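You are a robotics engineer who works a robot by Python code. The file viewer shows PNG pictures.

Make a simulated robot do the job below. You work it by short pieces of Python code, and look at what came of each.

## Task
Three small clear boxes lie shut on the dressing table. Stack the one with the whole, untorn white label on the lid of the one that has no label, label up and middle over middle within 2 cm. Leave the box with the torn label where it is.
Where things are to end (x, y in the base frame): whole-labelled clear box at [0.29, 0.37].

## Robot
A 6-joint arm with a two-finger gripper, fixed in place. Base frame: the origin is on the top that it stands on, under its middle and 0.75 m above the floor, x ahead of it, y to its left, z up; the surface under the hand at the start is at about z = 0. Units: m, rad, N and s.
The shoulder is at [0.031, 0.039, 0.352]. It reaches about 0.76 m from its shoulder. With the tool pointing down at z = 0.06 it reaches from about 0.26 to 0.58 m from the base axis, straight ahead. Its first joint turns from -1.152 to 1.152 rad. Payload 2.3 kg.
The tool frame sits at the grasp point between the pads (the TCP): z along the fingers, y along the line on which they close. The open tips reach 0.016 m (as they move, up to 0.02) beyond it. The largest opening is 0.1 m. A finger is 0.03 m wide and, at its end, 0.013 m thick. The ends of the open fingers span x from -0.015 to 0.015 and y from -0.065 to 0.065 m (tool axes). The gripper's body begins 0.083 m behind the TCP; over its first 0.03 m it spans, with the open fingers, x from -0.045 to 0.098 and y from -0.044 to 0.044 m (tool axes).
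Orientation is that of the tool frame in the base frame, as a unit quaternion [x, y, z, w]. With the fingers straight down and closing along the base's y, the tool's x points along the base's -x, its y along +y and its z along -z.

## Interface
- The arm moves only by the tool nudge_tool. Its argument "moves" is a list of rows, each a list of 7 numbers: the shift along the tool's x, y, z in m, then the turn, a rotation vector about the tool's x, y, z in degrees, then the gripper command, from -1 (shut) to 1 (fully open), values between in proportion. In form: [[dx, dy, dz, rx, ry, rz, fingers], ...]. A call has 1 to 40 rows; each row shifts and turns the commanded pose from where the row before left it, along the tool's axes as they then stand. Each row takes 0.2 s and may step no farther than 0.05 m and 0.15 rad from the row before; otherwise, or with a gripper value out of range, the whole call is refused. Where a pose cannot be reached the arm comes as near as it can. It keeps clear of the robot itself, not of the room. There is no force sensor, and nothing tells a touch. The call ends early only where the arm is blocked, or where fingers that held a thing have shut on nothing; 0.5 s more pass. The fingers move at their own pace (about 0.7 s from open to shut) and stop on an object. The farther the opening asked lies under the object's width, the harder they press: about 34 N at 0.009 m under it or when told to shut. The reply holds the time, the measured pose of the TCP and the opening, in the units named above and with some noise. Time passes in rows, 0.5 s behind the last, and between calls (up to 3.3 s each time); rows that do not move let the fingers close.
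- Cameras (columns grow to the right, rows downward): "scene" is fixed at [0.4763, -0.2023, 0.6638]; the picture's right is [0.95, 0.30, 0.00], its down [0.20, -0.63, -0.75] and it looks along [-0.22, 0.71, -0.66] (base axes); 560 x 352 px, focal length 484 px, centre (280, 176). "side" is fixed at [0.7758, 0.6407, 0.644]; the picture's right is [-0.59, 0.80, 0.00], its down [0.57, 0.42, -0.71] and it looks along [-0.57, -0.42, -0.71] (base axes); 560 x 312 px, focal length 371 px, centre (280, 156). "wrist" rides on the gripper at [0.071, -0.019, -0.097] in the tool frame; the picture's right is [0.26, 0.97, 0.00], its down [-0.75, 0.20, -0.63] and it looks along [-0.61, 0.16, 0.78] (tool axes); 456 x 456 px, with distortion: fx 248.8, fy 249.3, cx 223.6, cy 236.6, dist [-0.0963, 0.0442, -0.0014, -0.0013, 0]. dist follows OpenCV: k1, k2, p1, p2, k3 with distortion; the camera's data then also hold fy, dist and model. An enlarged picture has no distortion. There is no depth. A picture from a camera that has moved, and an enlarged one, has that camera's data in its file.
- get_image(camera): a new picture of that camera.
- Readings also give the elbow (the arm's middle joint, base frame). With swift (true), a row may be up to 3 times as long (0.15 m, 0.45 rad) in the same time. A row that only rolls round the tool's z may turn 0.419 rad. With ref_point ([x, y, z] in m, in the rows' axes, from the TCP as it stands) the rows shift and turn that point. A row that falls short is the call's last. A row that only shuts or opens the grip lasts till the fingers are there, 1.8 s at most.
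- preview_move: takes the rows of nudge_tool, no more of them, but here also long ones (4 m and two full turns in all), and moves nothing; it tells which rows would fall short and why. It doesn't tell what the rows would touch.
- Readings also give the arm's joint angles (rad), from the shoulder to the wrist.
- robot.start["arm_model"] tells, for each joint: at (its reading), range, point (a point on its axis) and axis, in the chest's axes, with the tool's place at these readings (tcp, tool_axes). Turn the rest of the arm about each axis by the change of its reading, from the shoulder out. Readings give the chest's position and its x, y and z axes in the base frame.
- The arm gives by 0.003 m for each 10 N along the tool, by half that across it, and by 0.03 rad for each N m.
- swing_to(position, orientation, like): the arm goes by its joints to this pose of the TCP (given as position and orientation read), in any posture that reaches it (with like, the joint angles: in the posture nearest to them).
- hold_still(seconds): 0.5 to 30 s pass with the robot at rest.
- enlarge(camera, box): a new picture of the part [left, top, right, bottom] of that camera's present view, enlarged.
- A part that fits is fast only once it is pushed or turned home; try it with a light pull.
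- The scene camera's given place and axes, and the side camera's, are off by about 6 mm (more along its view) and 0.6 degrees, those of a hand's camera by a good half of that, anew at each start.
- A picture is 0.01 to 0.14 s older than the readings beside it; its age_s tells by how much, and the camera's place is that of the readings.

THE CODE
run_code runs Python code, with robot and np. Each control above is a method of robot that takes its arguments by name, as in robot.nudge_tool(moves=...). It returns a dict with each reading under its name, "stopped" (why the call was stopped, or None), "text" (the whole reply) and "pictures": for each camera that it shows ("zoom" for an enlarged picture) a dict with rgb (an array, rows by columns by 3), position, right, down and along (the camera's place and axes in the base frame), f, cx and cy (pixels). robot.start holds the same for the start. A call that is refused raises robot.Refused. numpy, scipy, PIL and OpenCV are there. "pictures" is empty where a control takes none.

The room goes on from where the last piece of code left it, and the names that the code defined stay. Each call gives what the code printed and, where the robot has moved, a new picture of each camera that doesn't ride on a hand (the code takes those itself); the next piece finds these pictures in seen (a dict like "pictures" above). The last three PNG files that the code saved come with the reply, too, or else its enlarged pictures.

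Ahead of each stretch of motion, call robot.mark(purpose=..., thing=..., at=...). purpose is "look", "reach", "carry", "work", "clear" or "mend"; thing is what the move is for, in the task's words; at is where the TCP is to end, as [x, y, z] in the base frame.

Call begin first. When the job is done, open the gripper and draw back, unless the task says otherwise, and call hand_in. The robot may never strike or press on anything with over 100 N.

Request:
begin()

```text
The code runs in /workdir/runs/start0.
t: 0.0
position: [0.2461, 0.3102, 0.3108]
orientation: [0.0, 1.0, 0.001, 0.0]
opening: 0.1
joint angles: [-0.899, 0.337, 0.0, 1.763, 0.0, 1.042, 0.899]
elbow: [0.1076, 0.1343, 0.6235]
chest position: [0.001, 0.0002, 0.3527]
chest axes: [[1.0, -0.0002, 0.0], [0.0002, 1.0, 0.0], [0.0, 0.0, 1.0]]
at 0 s; pictures: scene, side
```

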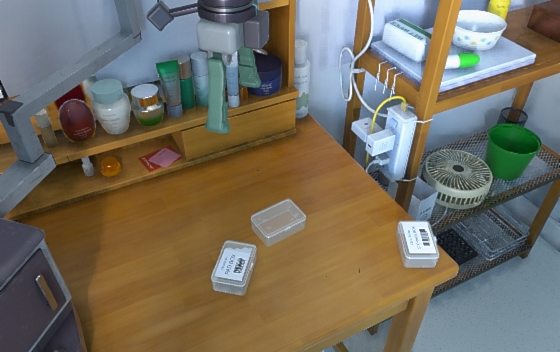

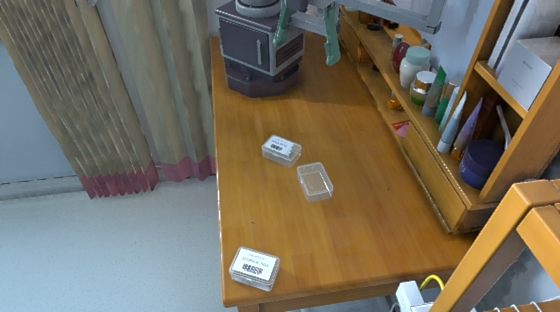

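```python
from PIL import Image
print(robot.start.keys())
for k,v in robot.start['pictures'].items():
    print(k,{a:b for a,b in v.items() if a!='rgb'})
print(robot.start['arm_model'])
Z={}
for n,(c,b) in {'sA':('scene',[195,230,275,305]),'sB':('scene',[380,205,460,280]),'sC':('scene',[238,185,318,260])}.items():
    r=robot.enlarge(camera=c,box=b); Z[n]=r['pictures']['zoom']
    print({a:b for a,b in Z[n].items() if a!='rgb'}, Z[n]['rgb'].shape)
    Image.fromarray(Z[n]['rgb']).save(n+'.png')
```

```text
dict_keys(['stopped', 'text', 't', 'position', 'orientation', 'opening', 'joint angles', 'elbow', 'chest position', 'chest axes', 'pictures', 'arm_model'])
scene {'position': array([ 0.4763, -0.2023,  0.6638]), 'right': array([0.954 , 0.2999, 0.    ]), 'down': array([ 0.1989, -0.6327, -0.7484]), 'along': array([-0.2245,  0.714 , -0.6632]), 'f': 483.6, 'cx': 280.0, 'cy': 176.0, 'age_s': 0.081}
wrist {'position': array([0.1747, 0.293 , 0.4061]), 'right': array([-2.571e-01,  9.664e-01,  3.000e-04]), 'down': array([0.7504, 0.1994, 0.6302]), 'along': array([ 0.609 ,  0.1623, -0.7764]), 'f': 248.8, 'cx': 223.6, 'cy': 236.6, 'fy': 249.3, 'dist': array([-0.0963,  0.0442, -0.0014, -0.0013,  0.    ]), 'model': 'radial', 'age_s': 0.085}
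side {'position': array([0.7758, 0.6407, 0.644 ]), 'right': array([-0.5936,  0.8048,  0.    ]), 'down': array([ 0.5687,  0.4195, -0.7075]), 'along': array([-0.5694, -0.42  , -0.7067]), 'f': 370.7, 'cx': 280.0, 'cy': 156.0, 'age_s': 0.086}
{'at': [-0.89972, 0.3365, 0.0, 1.76278, 0.00052, 1.04109, 0.89937], 'range': [[-1.11701, 1.11701], [-1.46608, 2.05949], [0.0, 0.0], [0.03491, 2.56563], [-2.86234, 2.86234], [-2.00713, 2.00713], [-3.00197, 3.00197]], 'point': [[0.0, 0.0, -0.112], [0.0311, 0.0392, 0.0], [0.0494, 0.0622, 0.0841], [0.1074, 0.1352, 0.2718], [0.1573, 0.1981, 0.2551], [0.246, 0.3098, 0.1717], [0.2461, 0.3099, 0.1087]], 'axis': [[0.0, 0.0, -1.0], [-0.7831, 0.6219, 0.0], [0.0, 0.0, 0.0], [-0.7831, 0.6219, 0.0], [0.537, 0.6763, -0.5043], [-0.7829, 0.6221, 0.0005], [0.0004, 0.0012, -1.0]], 'slides': [False, False, False, False, False, False, False], 'tcp': [0.2461, 0.3101, -0.0413], 'tool_axes': [[-1.0, -0.0001, -0.0004], [-0.0001, 1.0, 0.0012], [0.0004, 0.0012, -1.0]]}
{'position': array([ 0.4763, -0.2023,  0.6638]), 'right': array([0.954 , 0.2999, 0.    ]), 'down': array([ 0.1989, -0.6327, -0.7484]), 'along': array([-0.2245,  0.714 , -0.6632]), 'f': 2269.5, 'cx': 491.2, 'cy': -253.4, 'age_s': 0.081} (352, 560, 3)
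{'position': array([ 0.4763, -0.2023,  0.6638]), 'right': array([0.954 , 0.2999, 0.    ]), 'down': array([ 0.1989, -0.6327, -0.7484]), 'along': array([-0.2245,  0.714 , -0.6632]), 'f': 2269.5, 'cx': -377.1, 'cy': -136.1, 'age_s': 0.081} (352, 560, 3)
{'position': array([ 0.4763, -0.2023,  0.6638]), 'right': array([0.954 , 0.2999, 0.    ]), 'down': array([ 0.1989, -0.6327, -0.7484]), 'along': array([-0.2245,  0.714 , -0.6632]), 'f': 2269.5, 'cx': 289.4, 'cy': -42.2, 'age_s': 0.081} (352, 560, 3)
at 0 s; pictures: sA.png, sB.png, sC.png
```

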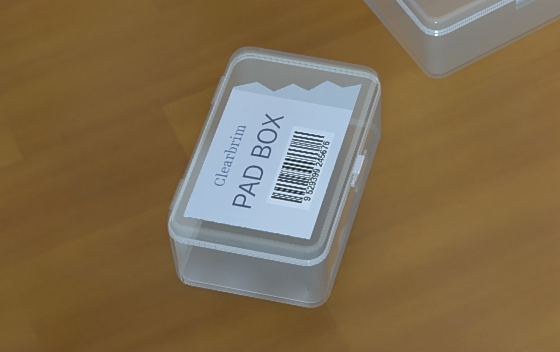

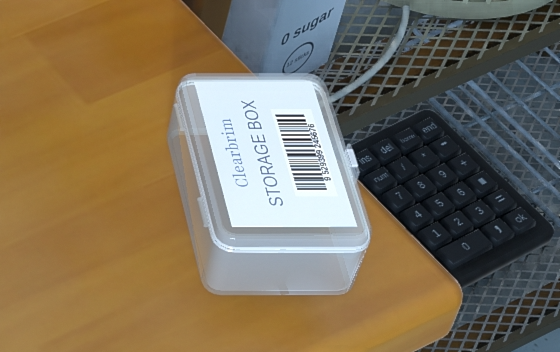

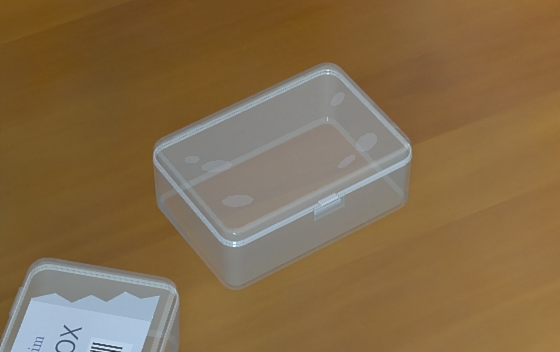

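```python
for n,(c,b) in {'dB':('side',[215,240,295,297]),'dC':('side',[275,155,355,210])}.items():
    r=robot.enlarge(camera=c,box=b); Z[n]=r['pictures']['zoom']
    print({a:b for a,b in Z[n].items() if a!='rgb'}, Z[n]['rgb'].shape)
    Image.fromarray(Z[n]['rgb']).resize((1120,624),Image.LANCZOS).save(n+'.png')
r=robot.get_image(camera='wrist'); W0=r['pictures']['wrist']
Image.fromarray(W0['rgb']).resize((912,912),Image.LANCZOS).save('w0.png')
```

```text
{'position': array([0.7758, 0.6407, 0.644 ]), 'right': array([-0.5936,  0.8048,  0.    ]), 'down': array([ 0.5687,  0.4195, -0.7075]), 'along': array([-0.5694, -0.42  , -0.7067]), 'f': 2029.1, 'cx': 416.8, 'cy': -459.8, 'age_s': 0.086} (312, 560, 3)
{'position': array([0.7758, 0.6407, 0.644 ]), 'right': array([-0.5936,  0.8048,  0.    ]), 'down': array([ 0.5687,  0.4195, -0.7075]), 'along': array([-0.5694, -0.42  , -0.7067]), 'f': 2102.9, 'cx': 81.5, 'cy': 5.7, 'age_s': 0.086} (312, 560, 3)
at 0 s; pictures: dB.png, dC.png, w0.png
```

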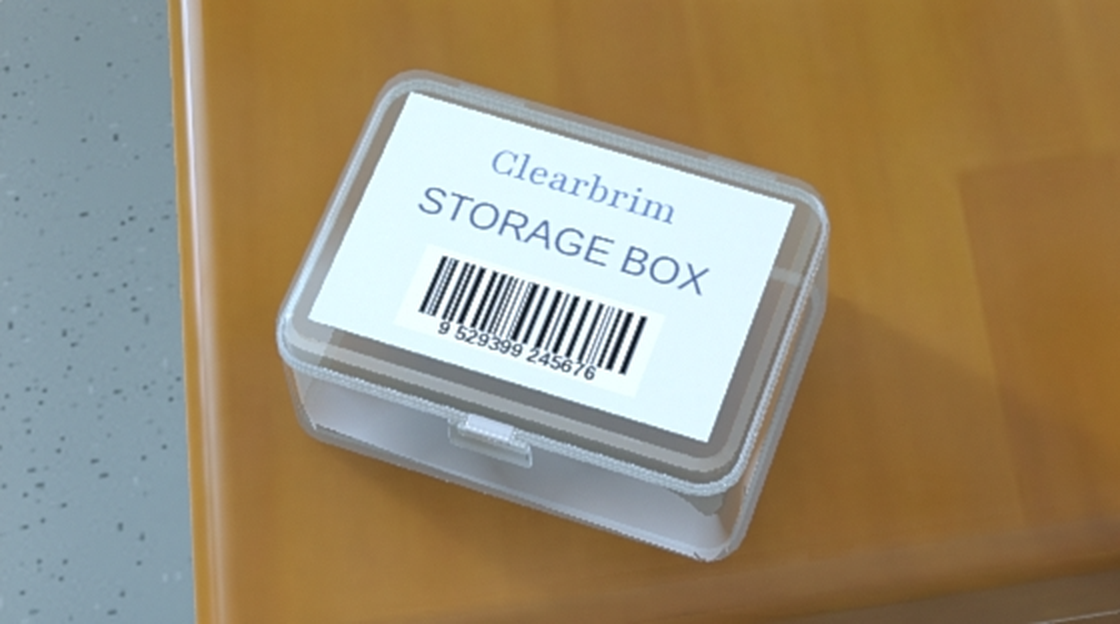

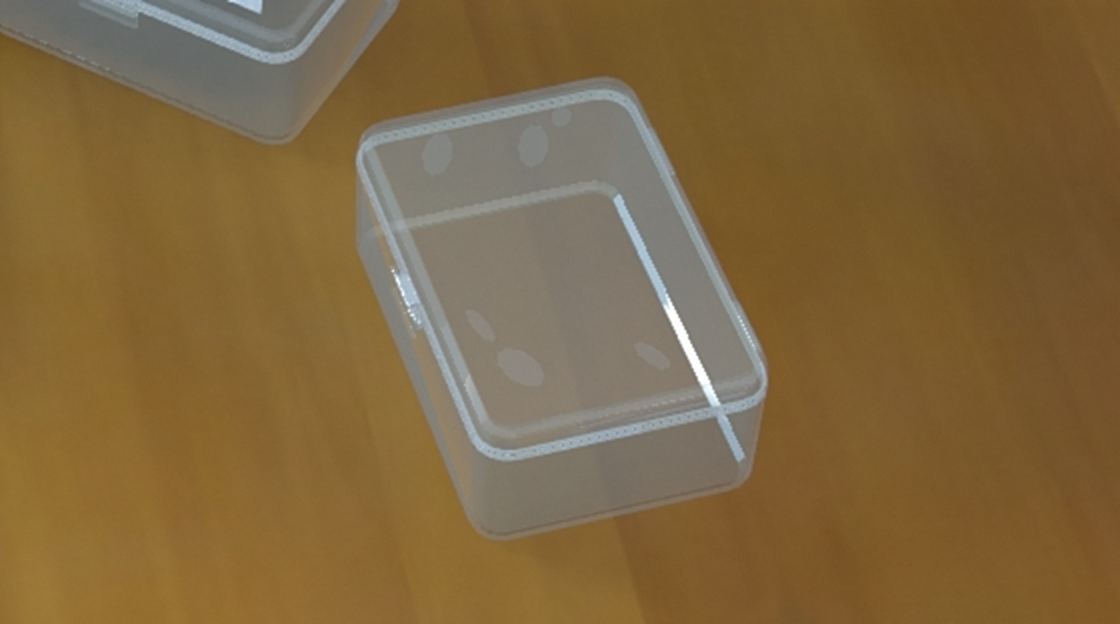

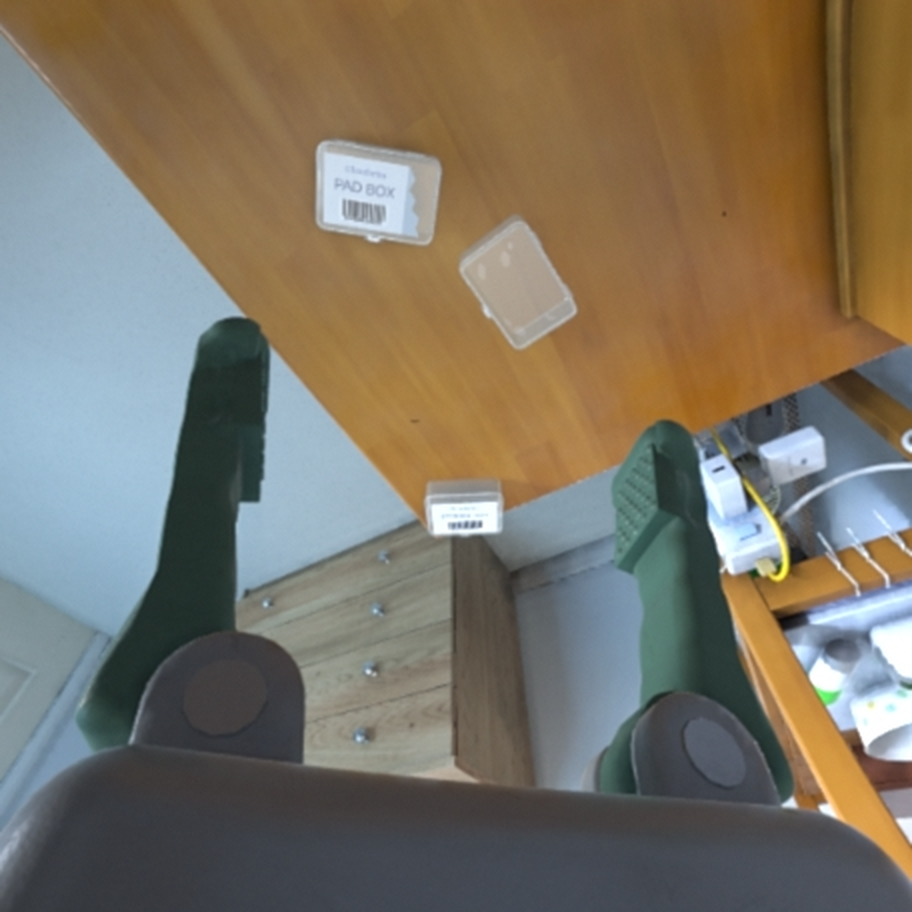

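```python
def ray(c,u,v):
    d=np.array(c['along'])+np.array(c['right'])*(u-c['cx'])/c['f']+np.array(c['down'])*(v-c['cy'])/c.get('fy',c['f'])
    return np.array(c['position']),d/np.linalg.norm(d)
def tri(rs):
    A=np.zeros((3,3));b=np.zeros(3)
    for p,d in rs:
        M=np.eye(3)-np.outer(d,d);A+=M;b+=M@p
    x=np.linalg.solve(A,b)
    return x,[np.linalg.norm(np.cross(x-p,d)) for p,d in rs]
def onz(c,u,v,z):
    p,d=ray(c,u,v);return p+d*(z-p[2])/d[2]
def proj(c,X):
    d=np.array(X)-c['position'];z=d@c['along']
    return np.stack([c['cx']+c['f']*(d@c['right'])/z,c['cy']+c.get('fy',c['f'])*(d@c['down'])/z],-1)
np.set_printoptions(precision=4,suppress=True)
a=[(231,226),(196,81),(313,82),(357,226)];b=np.array([(410,92),(795,205),(709,442),(308,319)])/2
for p,q in zip(a,b): print(tri([ray(Z['sB'],*p),ray(Z['dB'],*q)]))
for n,(c,b) in {'wB':('wrist',[195,215,271,291]),'wC':('wrist',[220,100,300,180])}.items():
    r=robot.enlarge(camera=c,box=b); Z[n]=r['pictures']['zoom']
    print({a:b for a,b in Z[n].items() if a!='rgb'}, Z[n]['rgb'].shape)
    Image.fromarray(Z[n]['rgb']).resize((912,912),Image.LANCZOS).save(n+'.png')
Image.fromarray(Z['sC']['rgb']).resize((1120,704),Image.LANCZOS).save('sC.png')
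```

```text
(array([0.5244, 0.3618, 0.0291]), [np.float64(0.0032124639571707594), np.float64(0.00321246395717072)])
(array([0.5036, 0.4283, 0.0307]), [np.float64(0.003648322538014376), np.float64(0.003648322538014317)])
(array([0.5456, 0.4419, 0.03  ]), [np.float64(0.004191446605535805), np.float64(0.0041914466055357705)])
(array([0.5669, 0.3756, 0.0289]), [np.float64(0.0037582476070027807), np.float64(0.0037582476070031037)])
{'position': array([0.1747, 0.293 , 0.4061]), 'right': array([-0.2571,  0.9664,  0.0003]), 'down': array([0.7504, 0.1994, 0.6302]), 'along': array([ 0.609 ,  0.1623, -0.7764]), 'f': 1481.4, 'cx': 171.1, 'cy': 129.2, 'age_s': 0.085} (456, 456, 3)
{'position': array([0.1747, 0.293 , 0.4061]), 'right': array([-0.2571,  0.9664,  0.0003]), 'down': array([0.7504, 0.1994, 0.6302]), 'along': array([ 0.609 ,  0.1623, -0.7764]), 'f': 1351.1, 'cx': 23.0, 'cy': 763.9, 'age_s': 0.085} (456, 456, 3)
at 0 s; pictures: wB.png, wC.png, sC.png
```

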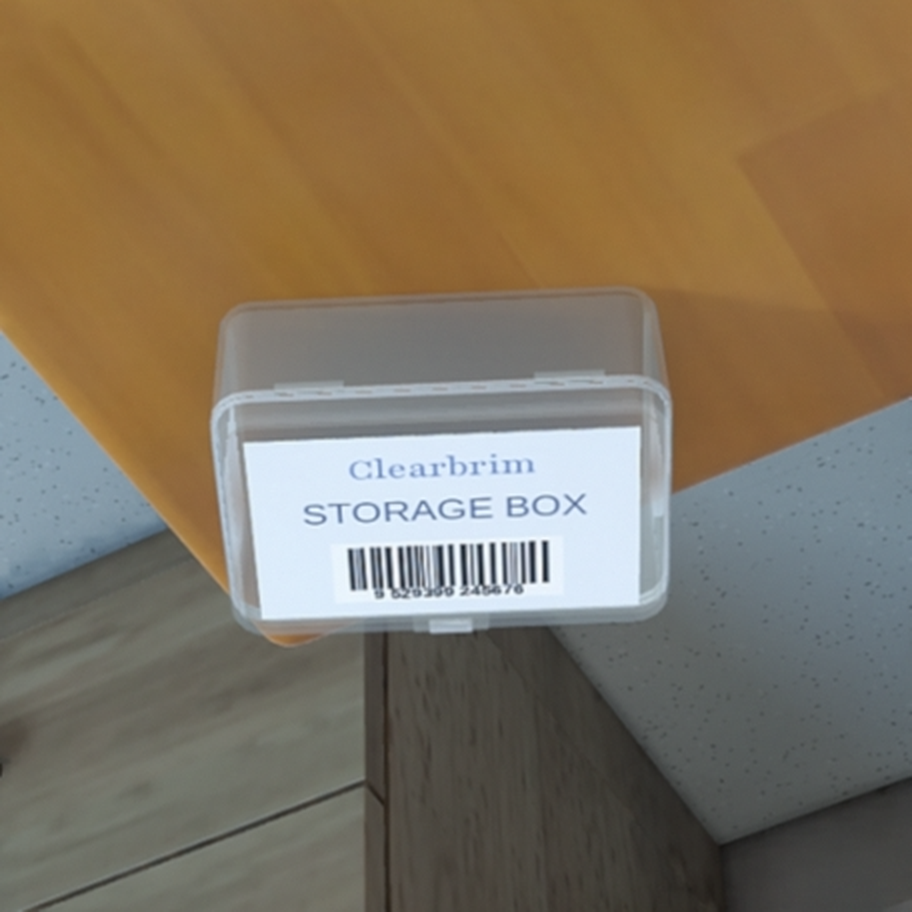

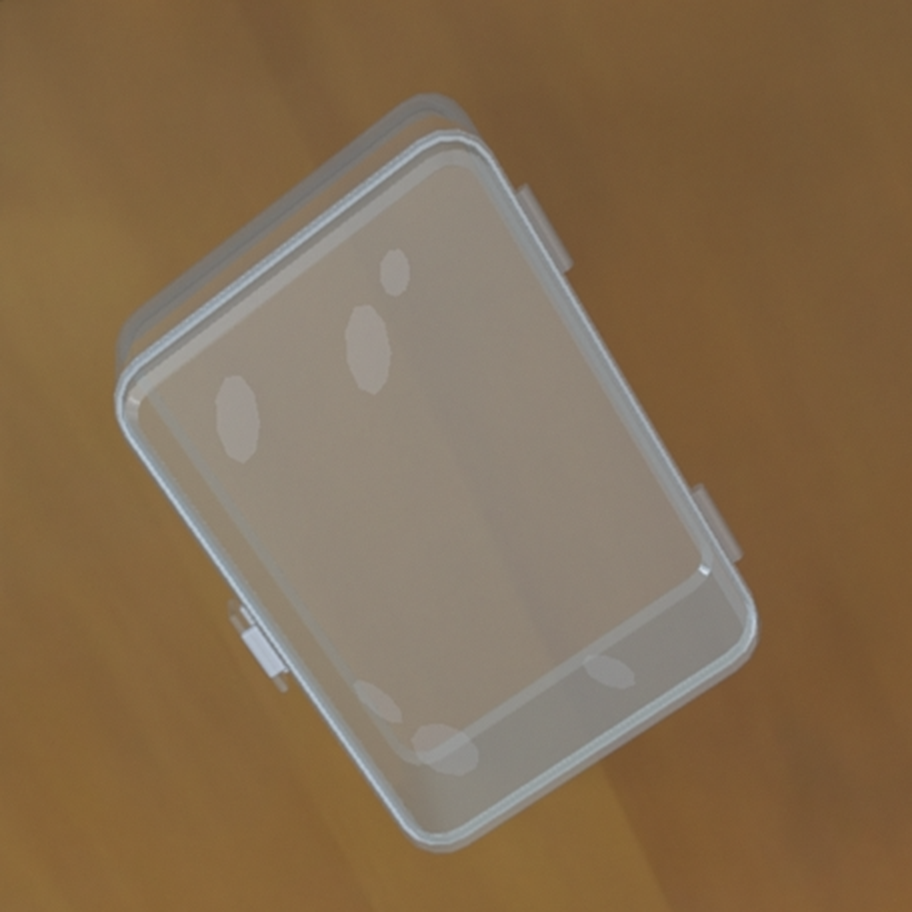

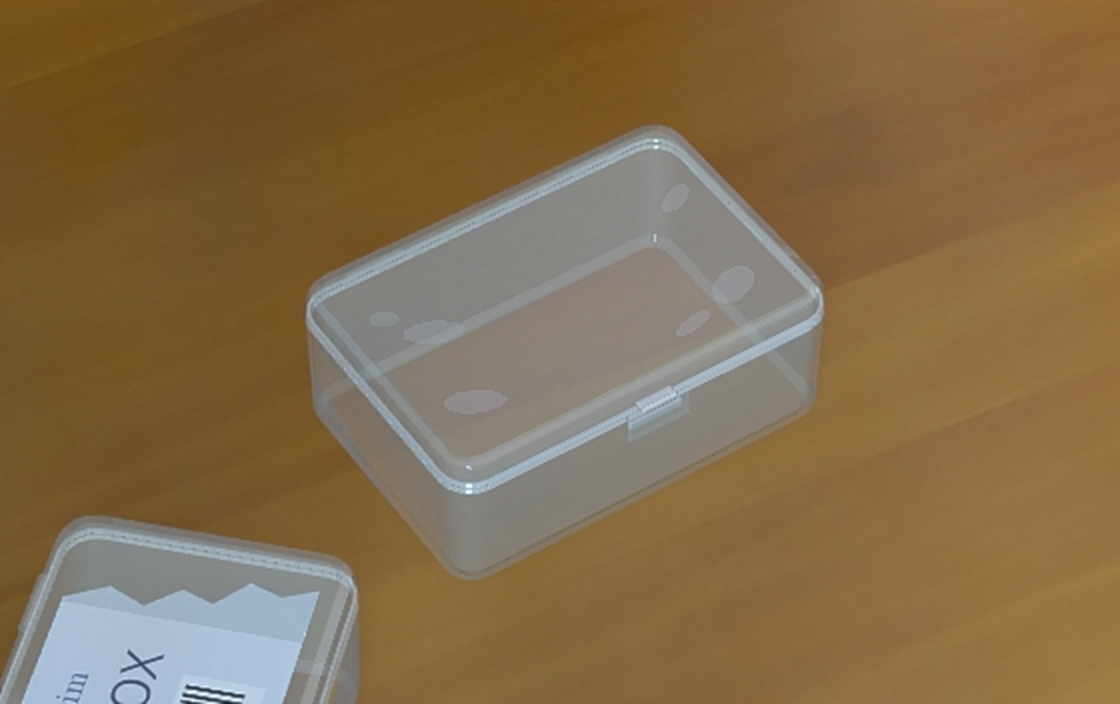

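```python
from scipy.optimize import least_squares
from scipy.spatial.transform import Rotation as Rot
obs=[]
for i,(p,q,w) in enumerate(zip(a,[(410,92),(795,205),(709,442),(308,319)],[(244,443),(640,427),(638,604),(262,620)])):
    obs+= [('s','sB',i,np.array(p,float)),('d','dB',i,np.array(q)/2),('w','wB',i,np.array(w)/2)]
for i,(w,s,d) in enumerate(zip([(394,272),(368,349),(237,419),(378,701),(445,749),(610,671)],[(384,319),(433,332),(475,402),(693,323),(733,285),(676,197)],[(562,117),(533,146),(437,154),(480,325),(520,367),(652,355)])):
    obs+= [('s','sC',4+i,np.array(s)/2),('d','dC',4+i,np.array(d)/2),('w','wC',4+i,np.array(w)/2)]
N=10
X0=np.array([tri([ray(Z[n],*uv) for c,n,j,uv in obs if j==i])[0] for i in range(N)])
print(X0)
def adj(c,e):
    R=np.stack([c['right'],c['down'],c['along']],1)
    R2=R@Rot.from_rotvec(e[3:]).as_matrix()
    o=dict(c);o['position']=c['position']+R@e[:3];o['right'],o['down'],o['along']=R2.T
    return o
ci={'s':0,'d':1,'w':2}
sig=np.array([[.0035,.0035,.006,.006,.006,.006]]*2+[[.002,.002,.003,.0035,.0035,.0035]])
def res(x):
    E=x[:18].reshape(3,6);X=x[18:].reshape(-1,3)
    r=[(proj(adj(Z[n],E[ci[c]]),X[j])-uv)/0.8 for c,n,j,uv in obs]
    return np.concatenate(r+[(E/sig).ravel()])
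s=least_squares(res,np.r_[np.zeros(18),X0.ravel()],x_scale=0.001)
E=s.x[:18].reshape(3,6);X=s.x[18:].reshape(-1,3);print(E,X,s.cost)
print(np.sqrt(np.diag(np.linalg.inv(s.jac.T@s.jac)))[18:].reshape(-1,3))
print(X[:4].mean(0))
cw=adj(Z['wC'],E[2])
for uv in [(105,394),(461,118),(772,644),(425,860)]: print(onz(cw,uv[0]/2,uv[1]/2,X[4:,2].mean()-0.004))
```

```text
[[0.5226 0.3641 0.0251]
 [0.5011 0.4304 0.0261]
 [0.5434 0.4442 0.0254]
 [0.5652 0.378  0.0249]
 [0.2575 0.3599 0.0284]
 [0.2675 0.3597 0.0282]
 [0.2807 0.3454 0.0279]
 [0.3136 0.3771 0.0278]
 [0.318  0.3891 0.0278]
 [0.3008 0.4079 0.0285]]
[[ 0.0012  0.0009  0.0093 -0.0005 -0.007  -0.0062]
 [ 0.0003  0.003  -0.0024 -0.0015  0.0034  0.0035]
 [-0.001  -0.     -0.0041 -0.0019 -0.0022  0.0019]] [[0.5214 0.365  0.0237]
 [0.5    0.4316 0.024 ]
 [0.5423 0.4454 0.0237]
 [0.564  0.3788 0.0238]
 [0.2554 0.3613 0.0234]
 [0.2656 0.361  0.0234]
 [0.2789 0.3466 0.0233]
 [0.312  0.3785 0.0235]
 [0.3164 0.3906 0.0236]
 [0.299  0.4097 0.0238]] 8.642506264728247
[[0.0028 0.0023 0.0036]
 [0.0027 0.0024 0.0036]
 [0.0028 0.0025 0.0036]
 [0.0029 0.0023 0.0036]
 [0.0023 0.0022 0.0039]
 [0.0023 0.0022 0.0039]
 [0.0023 0.0022 0.0038]
 [0.0023 0.0022 0.0038]
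 [0.0023 0.0023 0.0038]
 [0.0023 0.0023 0.0038]]
[0.5319 0.4052 0.0238]
[0.2814 0.3284 0.0195]
[0.2362 0.3641 0.0195]
[0.2905 0.4326 0.0195]
[0.3357 0.3949 0.0195]
at 0 s; pictures: none, as the robot has not moved
```

```python
import cv2
def rr(c,ang,L,W,z,r=0.006):
    P=[]
    for k,(sx,sy) in enumerate([(1,1),(-1,1),(-1,-1),(1,-1)]):
        for t in np.linspace(0,np.pi/2,8)+k*np.pi/2:
            P.append([sx*(L/2-r)+r*np.cos(t),sy*(W/2-r)+r*np.sin(t)])
    P=np.array(P)@np.array([[np.cos(ang),np.sin(ang)],[-np.sin(ang),np.cos(ang)]])+np.array(c[:2])
    return np.c_[P,np.full(len(P),z)]
def over(cam,curves,sc=2):
    im=cv2.resize(np.ascontiguousarray(cam['rgb']),None,fx=sc,fy=sc,interpolation=cv2.INTER_CUBIC)
    for P,col in curves:
        cv2.polylines(im,[np.round(proj(cam,P)*sc*16).astype(np.int32)],True,col,1,cv2.LINE_AA,4)
    return im
cB=X[:4].mean(0);v=X[1]-X[0]+X[2]-X[3];aB=np.arctan2(v[1],v[0]);print(np.degrees(aB))
cC=np.array([0.286,0.380]);aC=np.arctan2(0.0675,0.0543);print(np.degrees(aC))
cur=[(rr(cB,aB,.085,.059,.0195),(255,0,0)),(rr(cB,aB,.083,.057,-.006),(0,255,0)),(rr(cC,aC,.085,.059,.0195),(255,0,0)),(rr(cC,aC,.083,.057,-.006),(0,255,0))]
for k in 'sdw':
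    ims=[over(adj(Z[k+n],E[ci[k]]),cur) for n in 'BC']
    Image.fromarray(np.vstack(ims) if k!='w' else np.hstack(ims)).save('o'+k+'.png')
```

```text
107.95026966647988
51.18525491558235
at 0 s; pictures: os.png, od.png, ow.png
```

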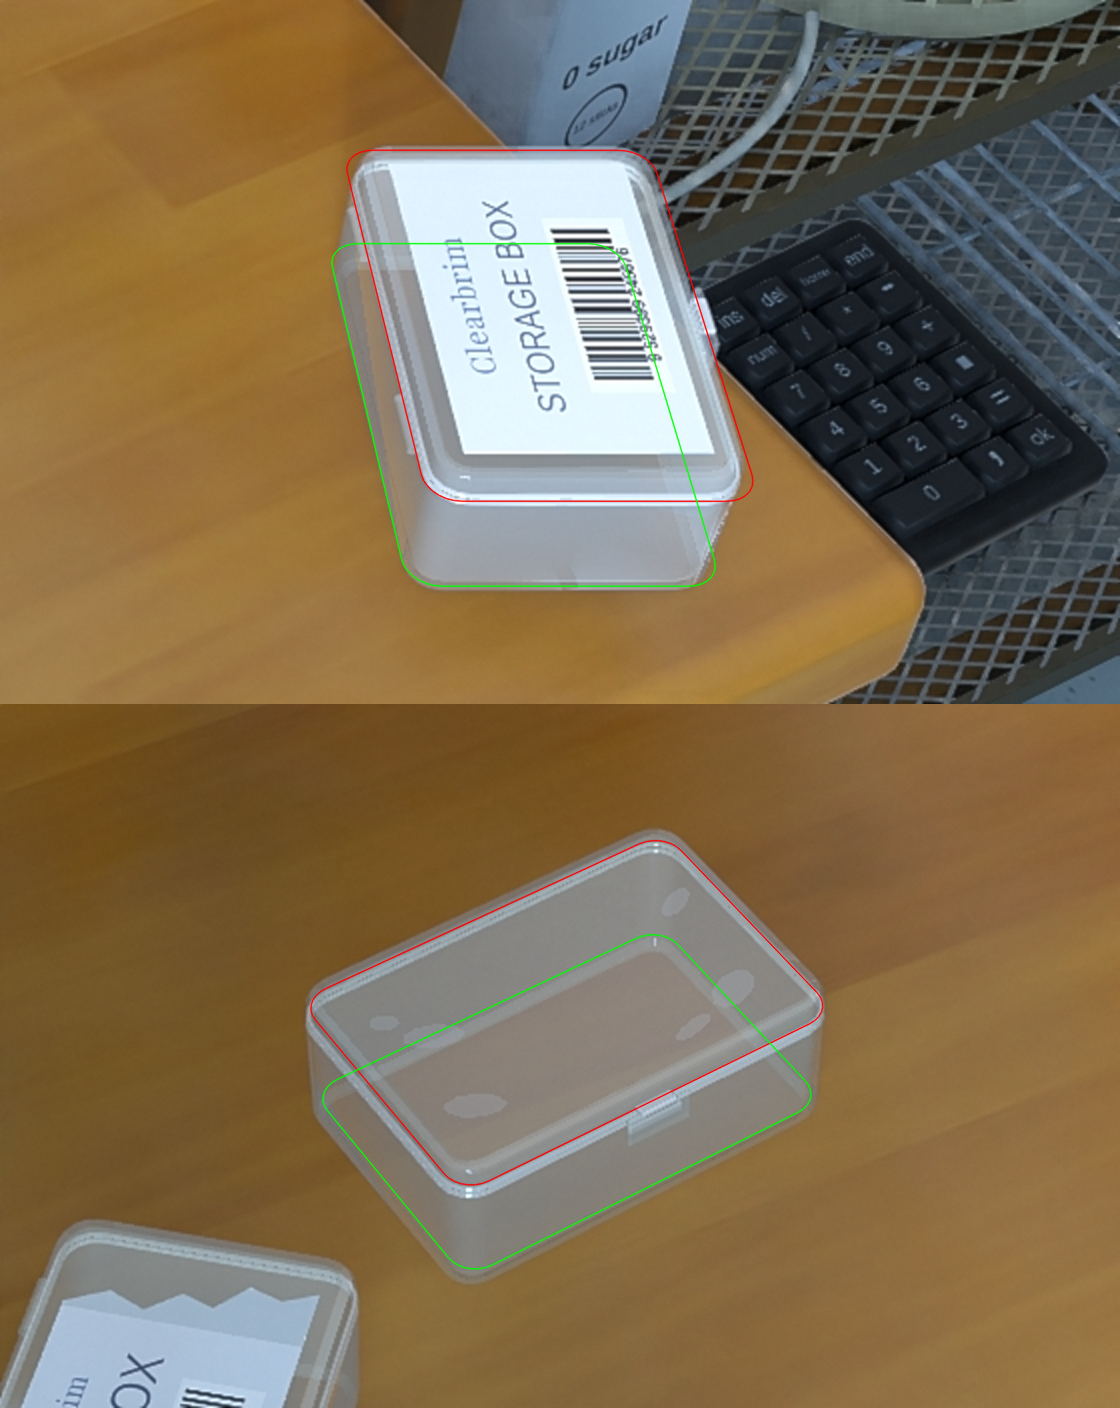

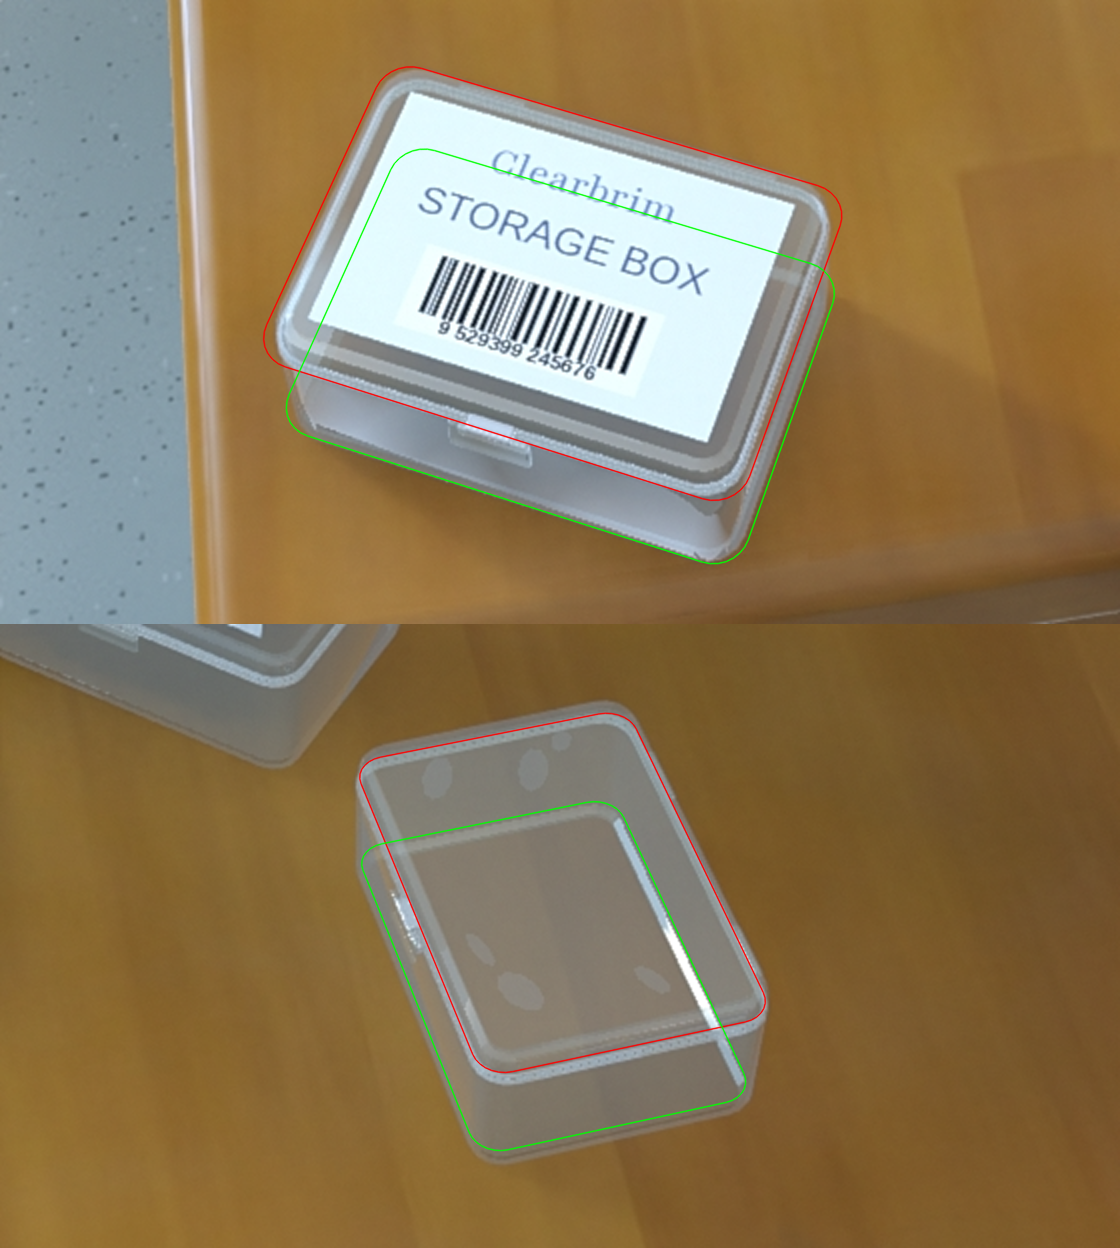

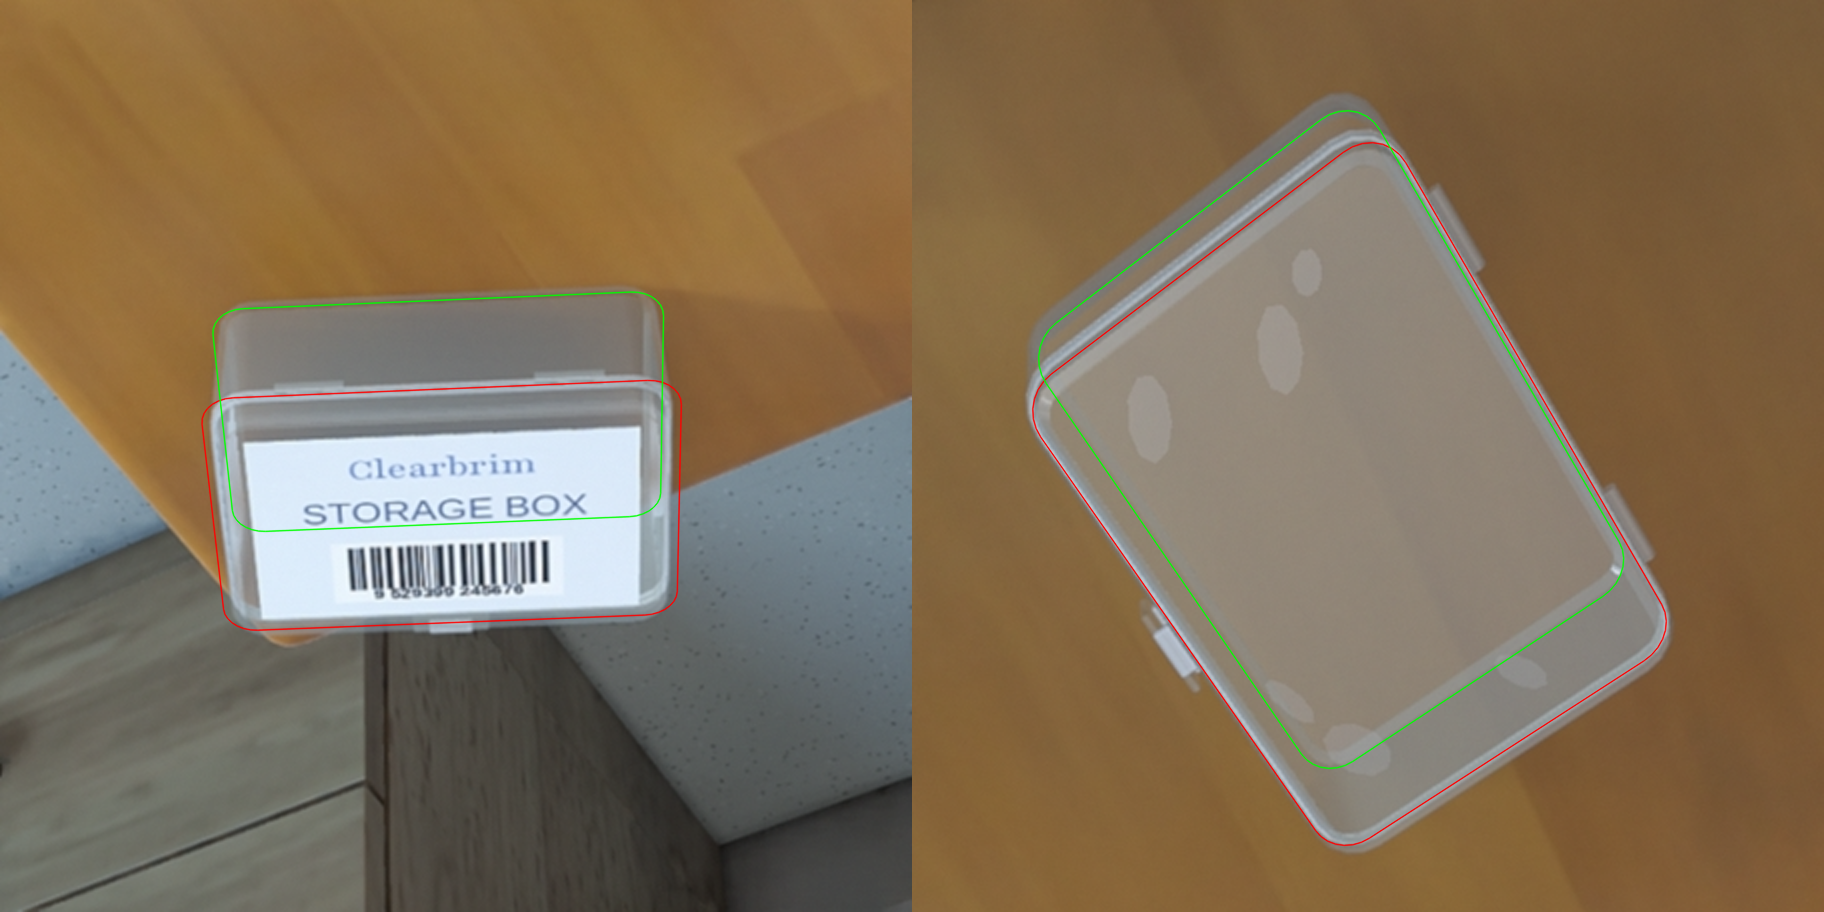

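```python
def res2(x):
    X=x[18:].reshape(-1,3)
    return np.r_[res(x),(X[:4,2].mean()-0.031)/0.001,(X[4:,2].mean()-0.0315)/0.001]
s2=least_squares(res2,s.x,x_scale=0.001)
E=s2.x[:18].reshape(3,6);X=s2.x[18:].reshape(-1,3);print(E,X,s2.cost)
cB=X[:4].mean(0);print(cB)
cw=adj(Z['wC'],E[2])
cc=np.array([onz(cw,uv[0]/2,uv[1]/2,X[4:,2].mean()-0.005) for uv in [(105,394),(461,118),(772,644),(425,860)]]);print(cc.mean(0))
def Rt(head,tilt):
    h,t=np.radians([head,tilt])
    z=np.array([np.cos(h)*np.sin(t),np.sin(h)*np.sin(t),-np.cos(t)]);y=np.array([-np.sin(h),np.cos(h),0])
    return Rot.from_matrix(np.stack([np.cross(y,z),y,z],1))
def row(p0,R0,p1,R1,g):
    return [float(v) for v in np.r_[R0.inv().apply(np.array(p1)-p0),np.degrees((R0.inv()*R1).as_rotvec()),g]]
P=np.array(robot.start['position']);R=Rot.from_quat(robot.start['orientation'])
for t in (25,30,33,36):
    r=robot.preview_move(moves=[row(P,R,[cB[0]-0.004,cB[1]-0.001,0.027],Rt(18,t),1)]);print(t,r['text'])
r=robot.enlarge(camera='scene',box=[110,0,330,140]);Z['g']=r['pictures']['zoom']
Image.fromarray(Z['g']['rgb']).resize((1120,704),Image.LANCZOS).save('g.png')
sc=adj(robot.start['pictures']['scene'],E[0]);sd=adj(robot.start['pictures']['side'],E[1])
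print('shelf foot',onz(sc,297,131,0),onz(sc,185,168,0),onz(sc,20,220,0))
print('table corner',onz(sc,458,268,0),onz(sc,310,115,0))
```

```text
[[ 0.001  -0.0013  0.012   0.0021 -0.0078 -0.0052]
 [ 0.0003  0.0006  0.0012  0.0024  0.0035  0.003 ]
 [-0.0014  0.0017 -0.0056 -0.0036 -0.0019  0.0023]] [[0.5186 0.3642 0.0307]
 [0.4975 0.4301 0.0311]
 [0.5394 0.4438 0.0308]
 [0.5608 0.3779 0.0307]
 [0.2553 0.3603 0.0311]
 [0.2653 0.3601 0.0311]
 [0.2785 0.3458 0.031 ]
 [0.3112 0.3774 0.0311]
 [0.3156 0.3893 0.0311]
 [0.2984 0.4082 0.0314]] 10.738574994072406
[0.5291 0.404  0.0308]
[0.2858 0.3791 0.0261]
25 every row is in reach
30 every row is in reach
33 every row is in reach
36 every row is in reach
shelf foot [0.2327 0.6755 0.    ] [0.0467 0.478  0.    ] [-0.1789  0.2484  0.    ]
table corner [0.6021 0.3842 0.    ] [0.244  0.7471 0.    ]
at 0 s; pictures: scene, side, g.png
```

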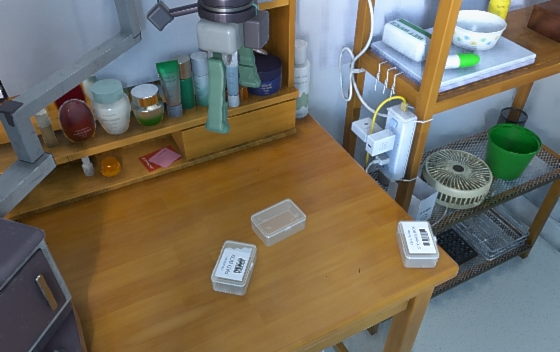

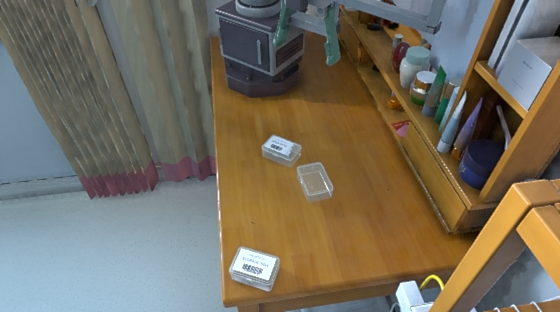

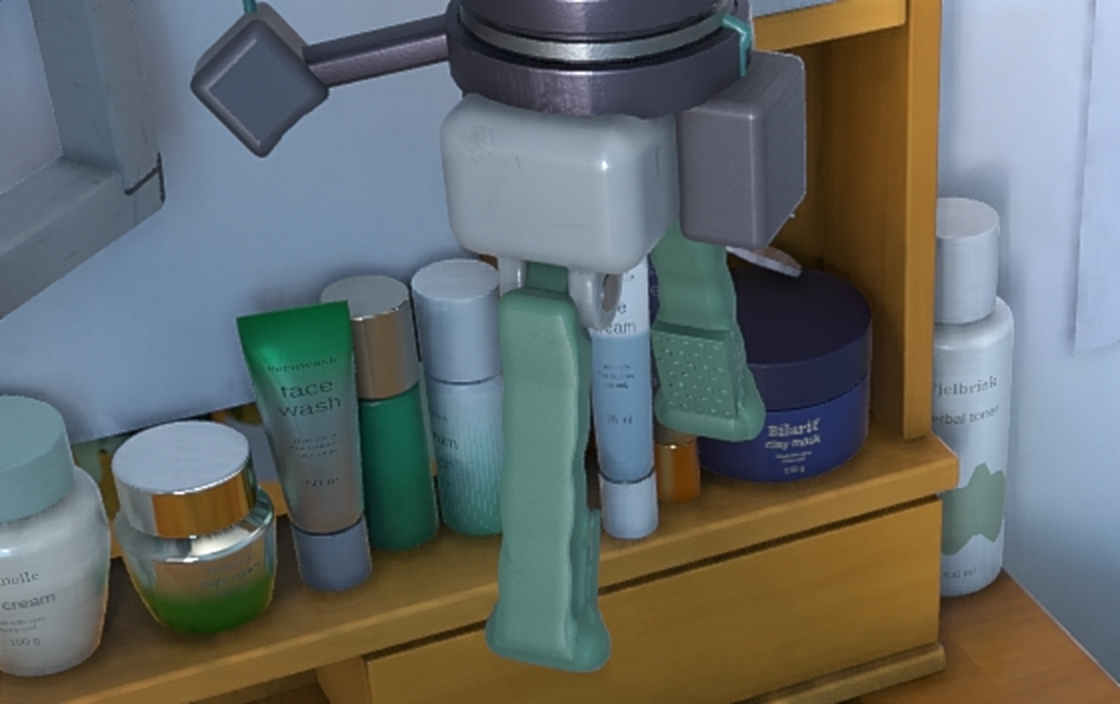

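```python
M=robot.start['arm_model'];ch=np.array([0,0,0.3525])
def fk(q):
    T=np.eye(4);pts=[]
    for i in range(7):
        p=np.array(M['point'][i]);ax=np.array(M['axis'][i]);pts.append(T[:3,:3]@p+T[:3,3]+ch)
        Rm=Rot.from_rotvec(ax*(q[i]-M['at'][i])).as_matrix();A=np.eye(4);A[:3,:3]=Rm;A[:3,3]=p-Rm@p;T=T@A
    return T[:3,:3]@np.array(M['tcp'])+T[:3,3]+ch,Rot.from_matrix(T[:3,:3]@np.array(M['tool_axes']).T),np.array(pts)
def ik(p,Rr,q0=None):
    def f(q):
        a,b,_=fk(q);return np.r_[a-p,0.2*(b.inv()*Rr).as_rotvec(),q[2]]
    s=least_squares(f,M['at'] if q0 is None else q0);return s.x,np.linalg.norm(s.fun)
for t in (20,22,24,25,26,28,30,33):
    p=[cB[0]-0.004,cB[1]-0.001,0.026]
    print(t,ik(p,Rt(18,t)),robot.preview_move(moves=[row(P,R,p,Rt(18,t),1)])['text'][:100])
for t in (26,28,30):
  for d in ([0,0,0.02],[-.01,-.005,.04],[-.02,-.01,.06]):
    print(t,d,ik(np.array(p)+d,Rt(18,t)))
for h in (18,-39):
    q,e=ik([.284,.381,.058],Rt(h,28));print(h,q,e,fk(q)[2][3:])
```

```text
20 (array([-0.6945,  1.7197,  0.    ,  0.1938, -0.1627,  0.8701,  0.46  ]), np.float64(0.011622325830071608)) would fall short: row 1 (row 1: the arm is stretched; short by 0.024 m and 0.017 rad; no clear postu
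22 (array([-0.6992,  1.7244,  0.    ,  0.1938, -0.1853,  0.849 ,  0.4792]), np.float64(0.007475930679056861)) would fall short: row 1 (row 1: the arm is stretched; short by 0.015 m and 0.017 rad; no clear postu
24 (array([-0.704 ,  1.7295,  0.    ,  0.1938, -0.2097,  0.8275,  0.5005]), np.float64(0.0033994468604339983)) would fall short: row 1 (row 1: the arm is stretched; short by 0.007 m and 0.017 rad; no clear postu
25 (array([-0.7065,  1.7322, -0.    ,  0.1938, -0.2227,  0.8167,  0.5119]), np.float64(0.0013895013371963121)) would fall short: row 1 (row 1: the arm is stretched; short by 0.003 m and 0.0 rad; another posture 
26 (array([-0.7089,  1.6867, -0.    ,  0.3019, -0.251 ,  0.7457,  0.5445]), np.float64(3.166270093611943e-11)) every row is in reach
28 (array([-0.7134,  1.6115,  0.    ,  0.489 , -0.3239,  0.6104,  0.6251]), np.float64(5.349945444321935e-12)) every row is in reach
30 (array([-0.7179,  1.5742, -0.    ,  0.5931, -0.405 ,  0.5218,  0.7102]), np.float64(4.745872875413027e-12)) every row is in reach
33 (array([-0.7247,  1.5391,  0.    ,  0.7054, -0.5635,  0.4189,  0.8735]), np.float64(4.986484783043143e-09)) every row is in reach
26 [0, 0, 0.02] (array([-0.7089,  1.5714, -0.    ,  0.4782, -0.269 ,  0.6869,  0.5684]), np.float64(1.6011824335697618e-12))
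26 [-0.01, -0.005, 0.04] (array([-0.7138,  1.4204, -0.    ,  0.7415, -0.3161,  0.5804,  0.6298]), np.float64(5.86382821969404e-13))
26 [-0.02, -0.01, 0.06] (array([-0.7188,  1.311 ,  0.    ,  0.9092, -0.3503,  0.5267,  0.6733]), np.float64(7.824650469890862e-09))
28 [0, 0, 0.02] (array([-0.7134,  1.5286, -0.    ,  0.5927, -0.3337,  0.5907,  0.637 ]), np.float64(1.7209711564320856e-10))
28 [-0.01, -0.005, 0.04] (array([-0.7184,  1.398 , -0.    ,  0.8111, -0.3877,  0.51  ,  0.7035]), np.float64(1.5812243242639514e-08))
28 [-0.02, -0.01, 0.06] (array([-0.7235,  1.2944,  0.    ,  0.9656, -0.4298,  0.4648,  0.7548]), np.float64(3.3472401565008927e-12))
30 [0, 0, 0.02] (array([-0.7179,  1.4996,  0.    ,  0.678 , -0.4121,  0.5124,  0.7184]), np.float64(9.419933741766694e-11))
30 [-0.01, -0.005, 0.04] (array([-0.723 ,  1.3802, -0.    ,  0.8715, -0.4774,  0.4472,  0.7955]), np.float64(3.450980444647644e-11))
30 [-0.02, -0.01, 0.06] (array([-0.7283,  1.2809, -0.    ,  1.0166, -0.5302,  0.409 ,  0.8572]), np.float64(6.574533925394348e-13))
18 [-1.0759  1.0494 -0.      1.877   1.1535 -0.3623 -0.4283] 6.62572476546285e-11 [[0.1523 0.2821 0.4779]
 [0.1722 0.3191 0.4075]
 [0.1889 0.3501 0.2461]
 [0.2171 0.3592 0.1905]]
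-39 [-1.1359  1.1981 -0.      1.3722 -0.6711  0.8217  2.3433] 3.3593764123247985e-09 [[0.1417 0.3048 0.4364]
 [0.1686 0.3629 0.3851]
 [0.2063 0.4438 0.2461]
 [0.2293 0.4253 0.1905]]
at 0 s; pictures: scene, side
```

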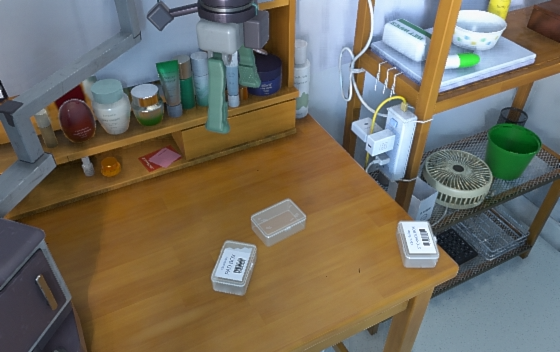

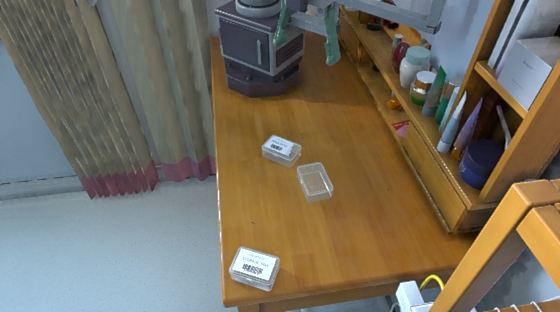

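```python
from scipy.spatial.transform import Slerp
cmdP=np.array(robot.start['position']);cmdR=Rot.from_quat(robot.start['orientation'])
def ease(n):
    t=np.arange(1,n+1)/n;return t*t*(3-2*t)
def mkrows(poses,g):
    rows=[];p,Rr=cmdP,cmdR
    gs=np.broadcast_to(g,len(poses))
    for (p1,R1),gg in zip(poses,gs):
        rows.append(row(p,Rr,p1,R1,gg));p,Rr=np.array(p1),R1
    return rows
def go(poses,g):
    global cmdP,cmdR,last
    last=robot.nudge_tool(moves=mkrows(poses,g));cmdP,cmdR=np.array(poses[-1][0]),poses[-1][1]
    print(last['text']);print('err',np.array(last['position'])-cmdP,np.degrees((cmdR.inv()*Rot.from_quat(last['orientation'])).as_rotvec()))
    return last
def line(p1,R1,n):
    sl=Slerp([0,1],Rot.concatenate([cmdR,R1]))
    return [(cmdP+(np.array(p1)-cmdP)*u,sl(u)) for u in ease(n)]
RG=Rt(18,28);zt=RG.apply([0,0,1])
pG=np.array([cB[0]-0.004,cB[1]-0.0013,0.026]);pre=pG-0.07*zt
ps=line(pre,RG,12)
print(pre,robot.preview_move(moves=mkrows(ps,1))['text'])
robot.mark(purpose='reach',thing='whole-labelled clear box',at=[float(v) for v in pG])
go(ps,1)
W1=robot.get_image(camera='wrist')['pictures']['wrist']
Image.fromarray(W1['rgb']).resize((912,912),Image.LANCZOS).save('w1.png')
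```

```text
[0.4938 0.3925 0.0878] every row is in reach
t: 2.9
position: [0.4942, 0.3923, 0.0875]
orientation: [-0.149, 0.959, 0.037, 0.239]
opening: 0.1
joint angles: [-0.737, 1.255, 0.0, 1.054, -0.487, 0.426, 0.831]
elbow: [0.2496, 0.2294, 0.4207]
joints allow a turn about the tool's z of: [2.094, -3.84]
chest position: [0.001, 0.0002, 0.3527]
chest axes: [[1.0, 0.0, 0.0], [0.0, 1.0, 0.0], [0.0, 0.0, 1.0]]
err [ 0.0004 -0.0002 -0.0003] [0.1729 0.0142 0.294 ]
at 3 s; pictures: scene, side, w1.png
```

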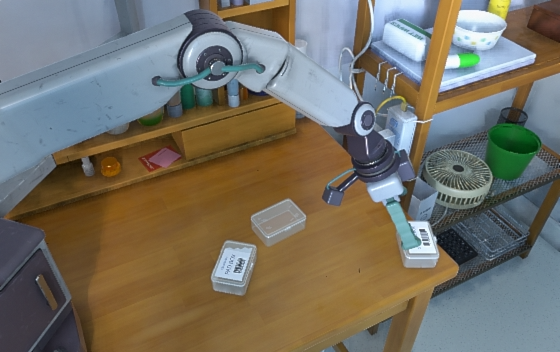

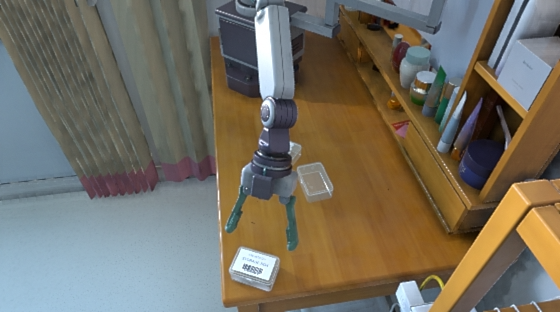

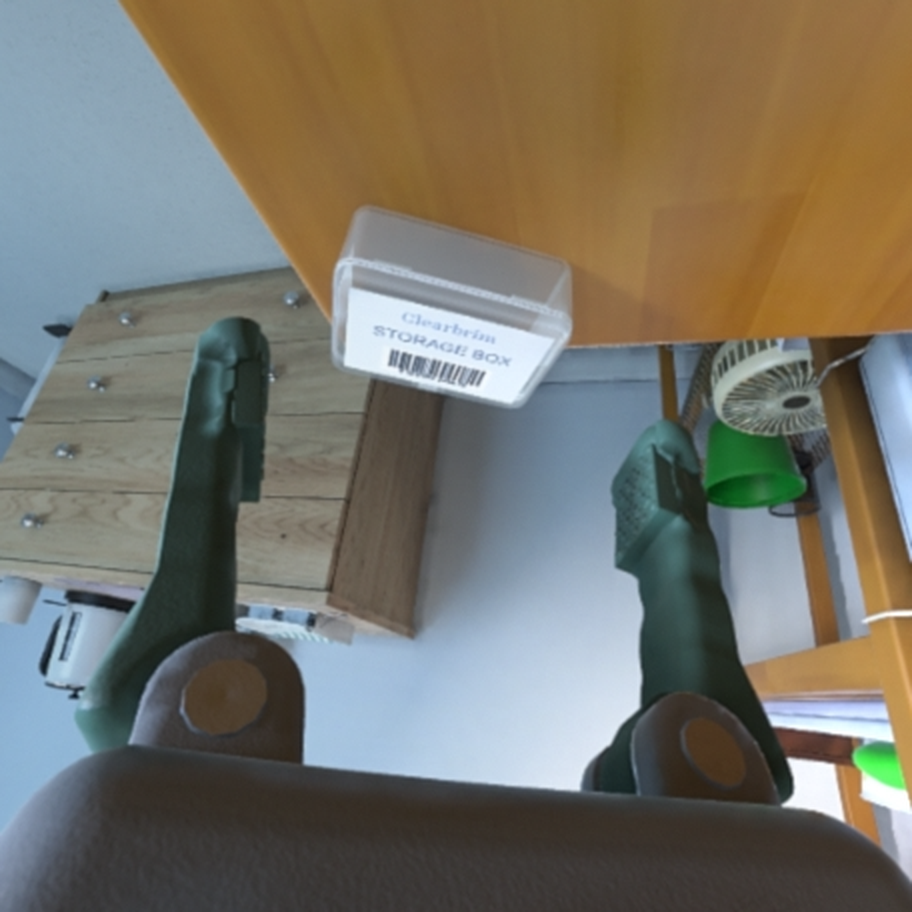

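```python
Z['wB1']=robot.enlarge(camera='wrist',box=[155,85,295,225])['pictures']['zoom']
c=adj(Z['wB1'],E[2])
print(proj(c,X[:4])*2)
Image.fromarray(over(c,[])).save('wB1.png')
Z['dG']=robot.enlarge(camera='side',box=[200,190,330,300])['pictures']['zoom']
Pm=np.array(last['position']);Rm=Rot.from_quat(last['orientation'])
def fing(Pm,Rm,o=0.05):
    return [(Pm+Rm.apply([[.015,s*o,.016],[-.015,s*o,.016],[-.015,s*(o+.013),.016],[.015,s*(o+.013),.016]]),(255,0,0)) for s in (1,-1)]
Image.fromarray(over(adj(Z['dG'],E[1]),fing(Pm,Rm))).save('dG.png')
```

```text
[[162.7542 412.0971]
 [801.6409 578.0495]
 [661.2015 774.5009]
 [142.828  656.4237]]
at 3 s; pictures: wB1.png, dG.png
```

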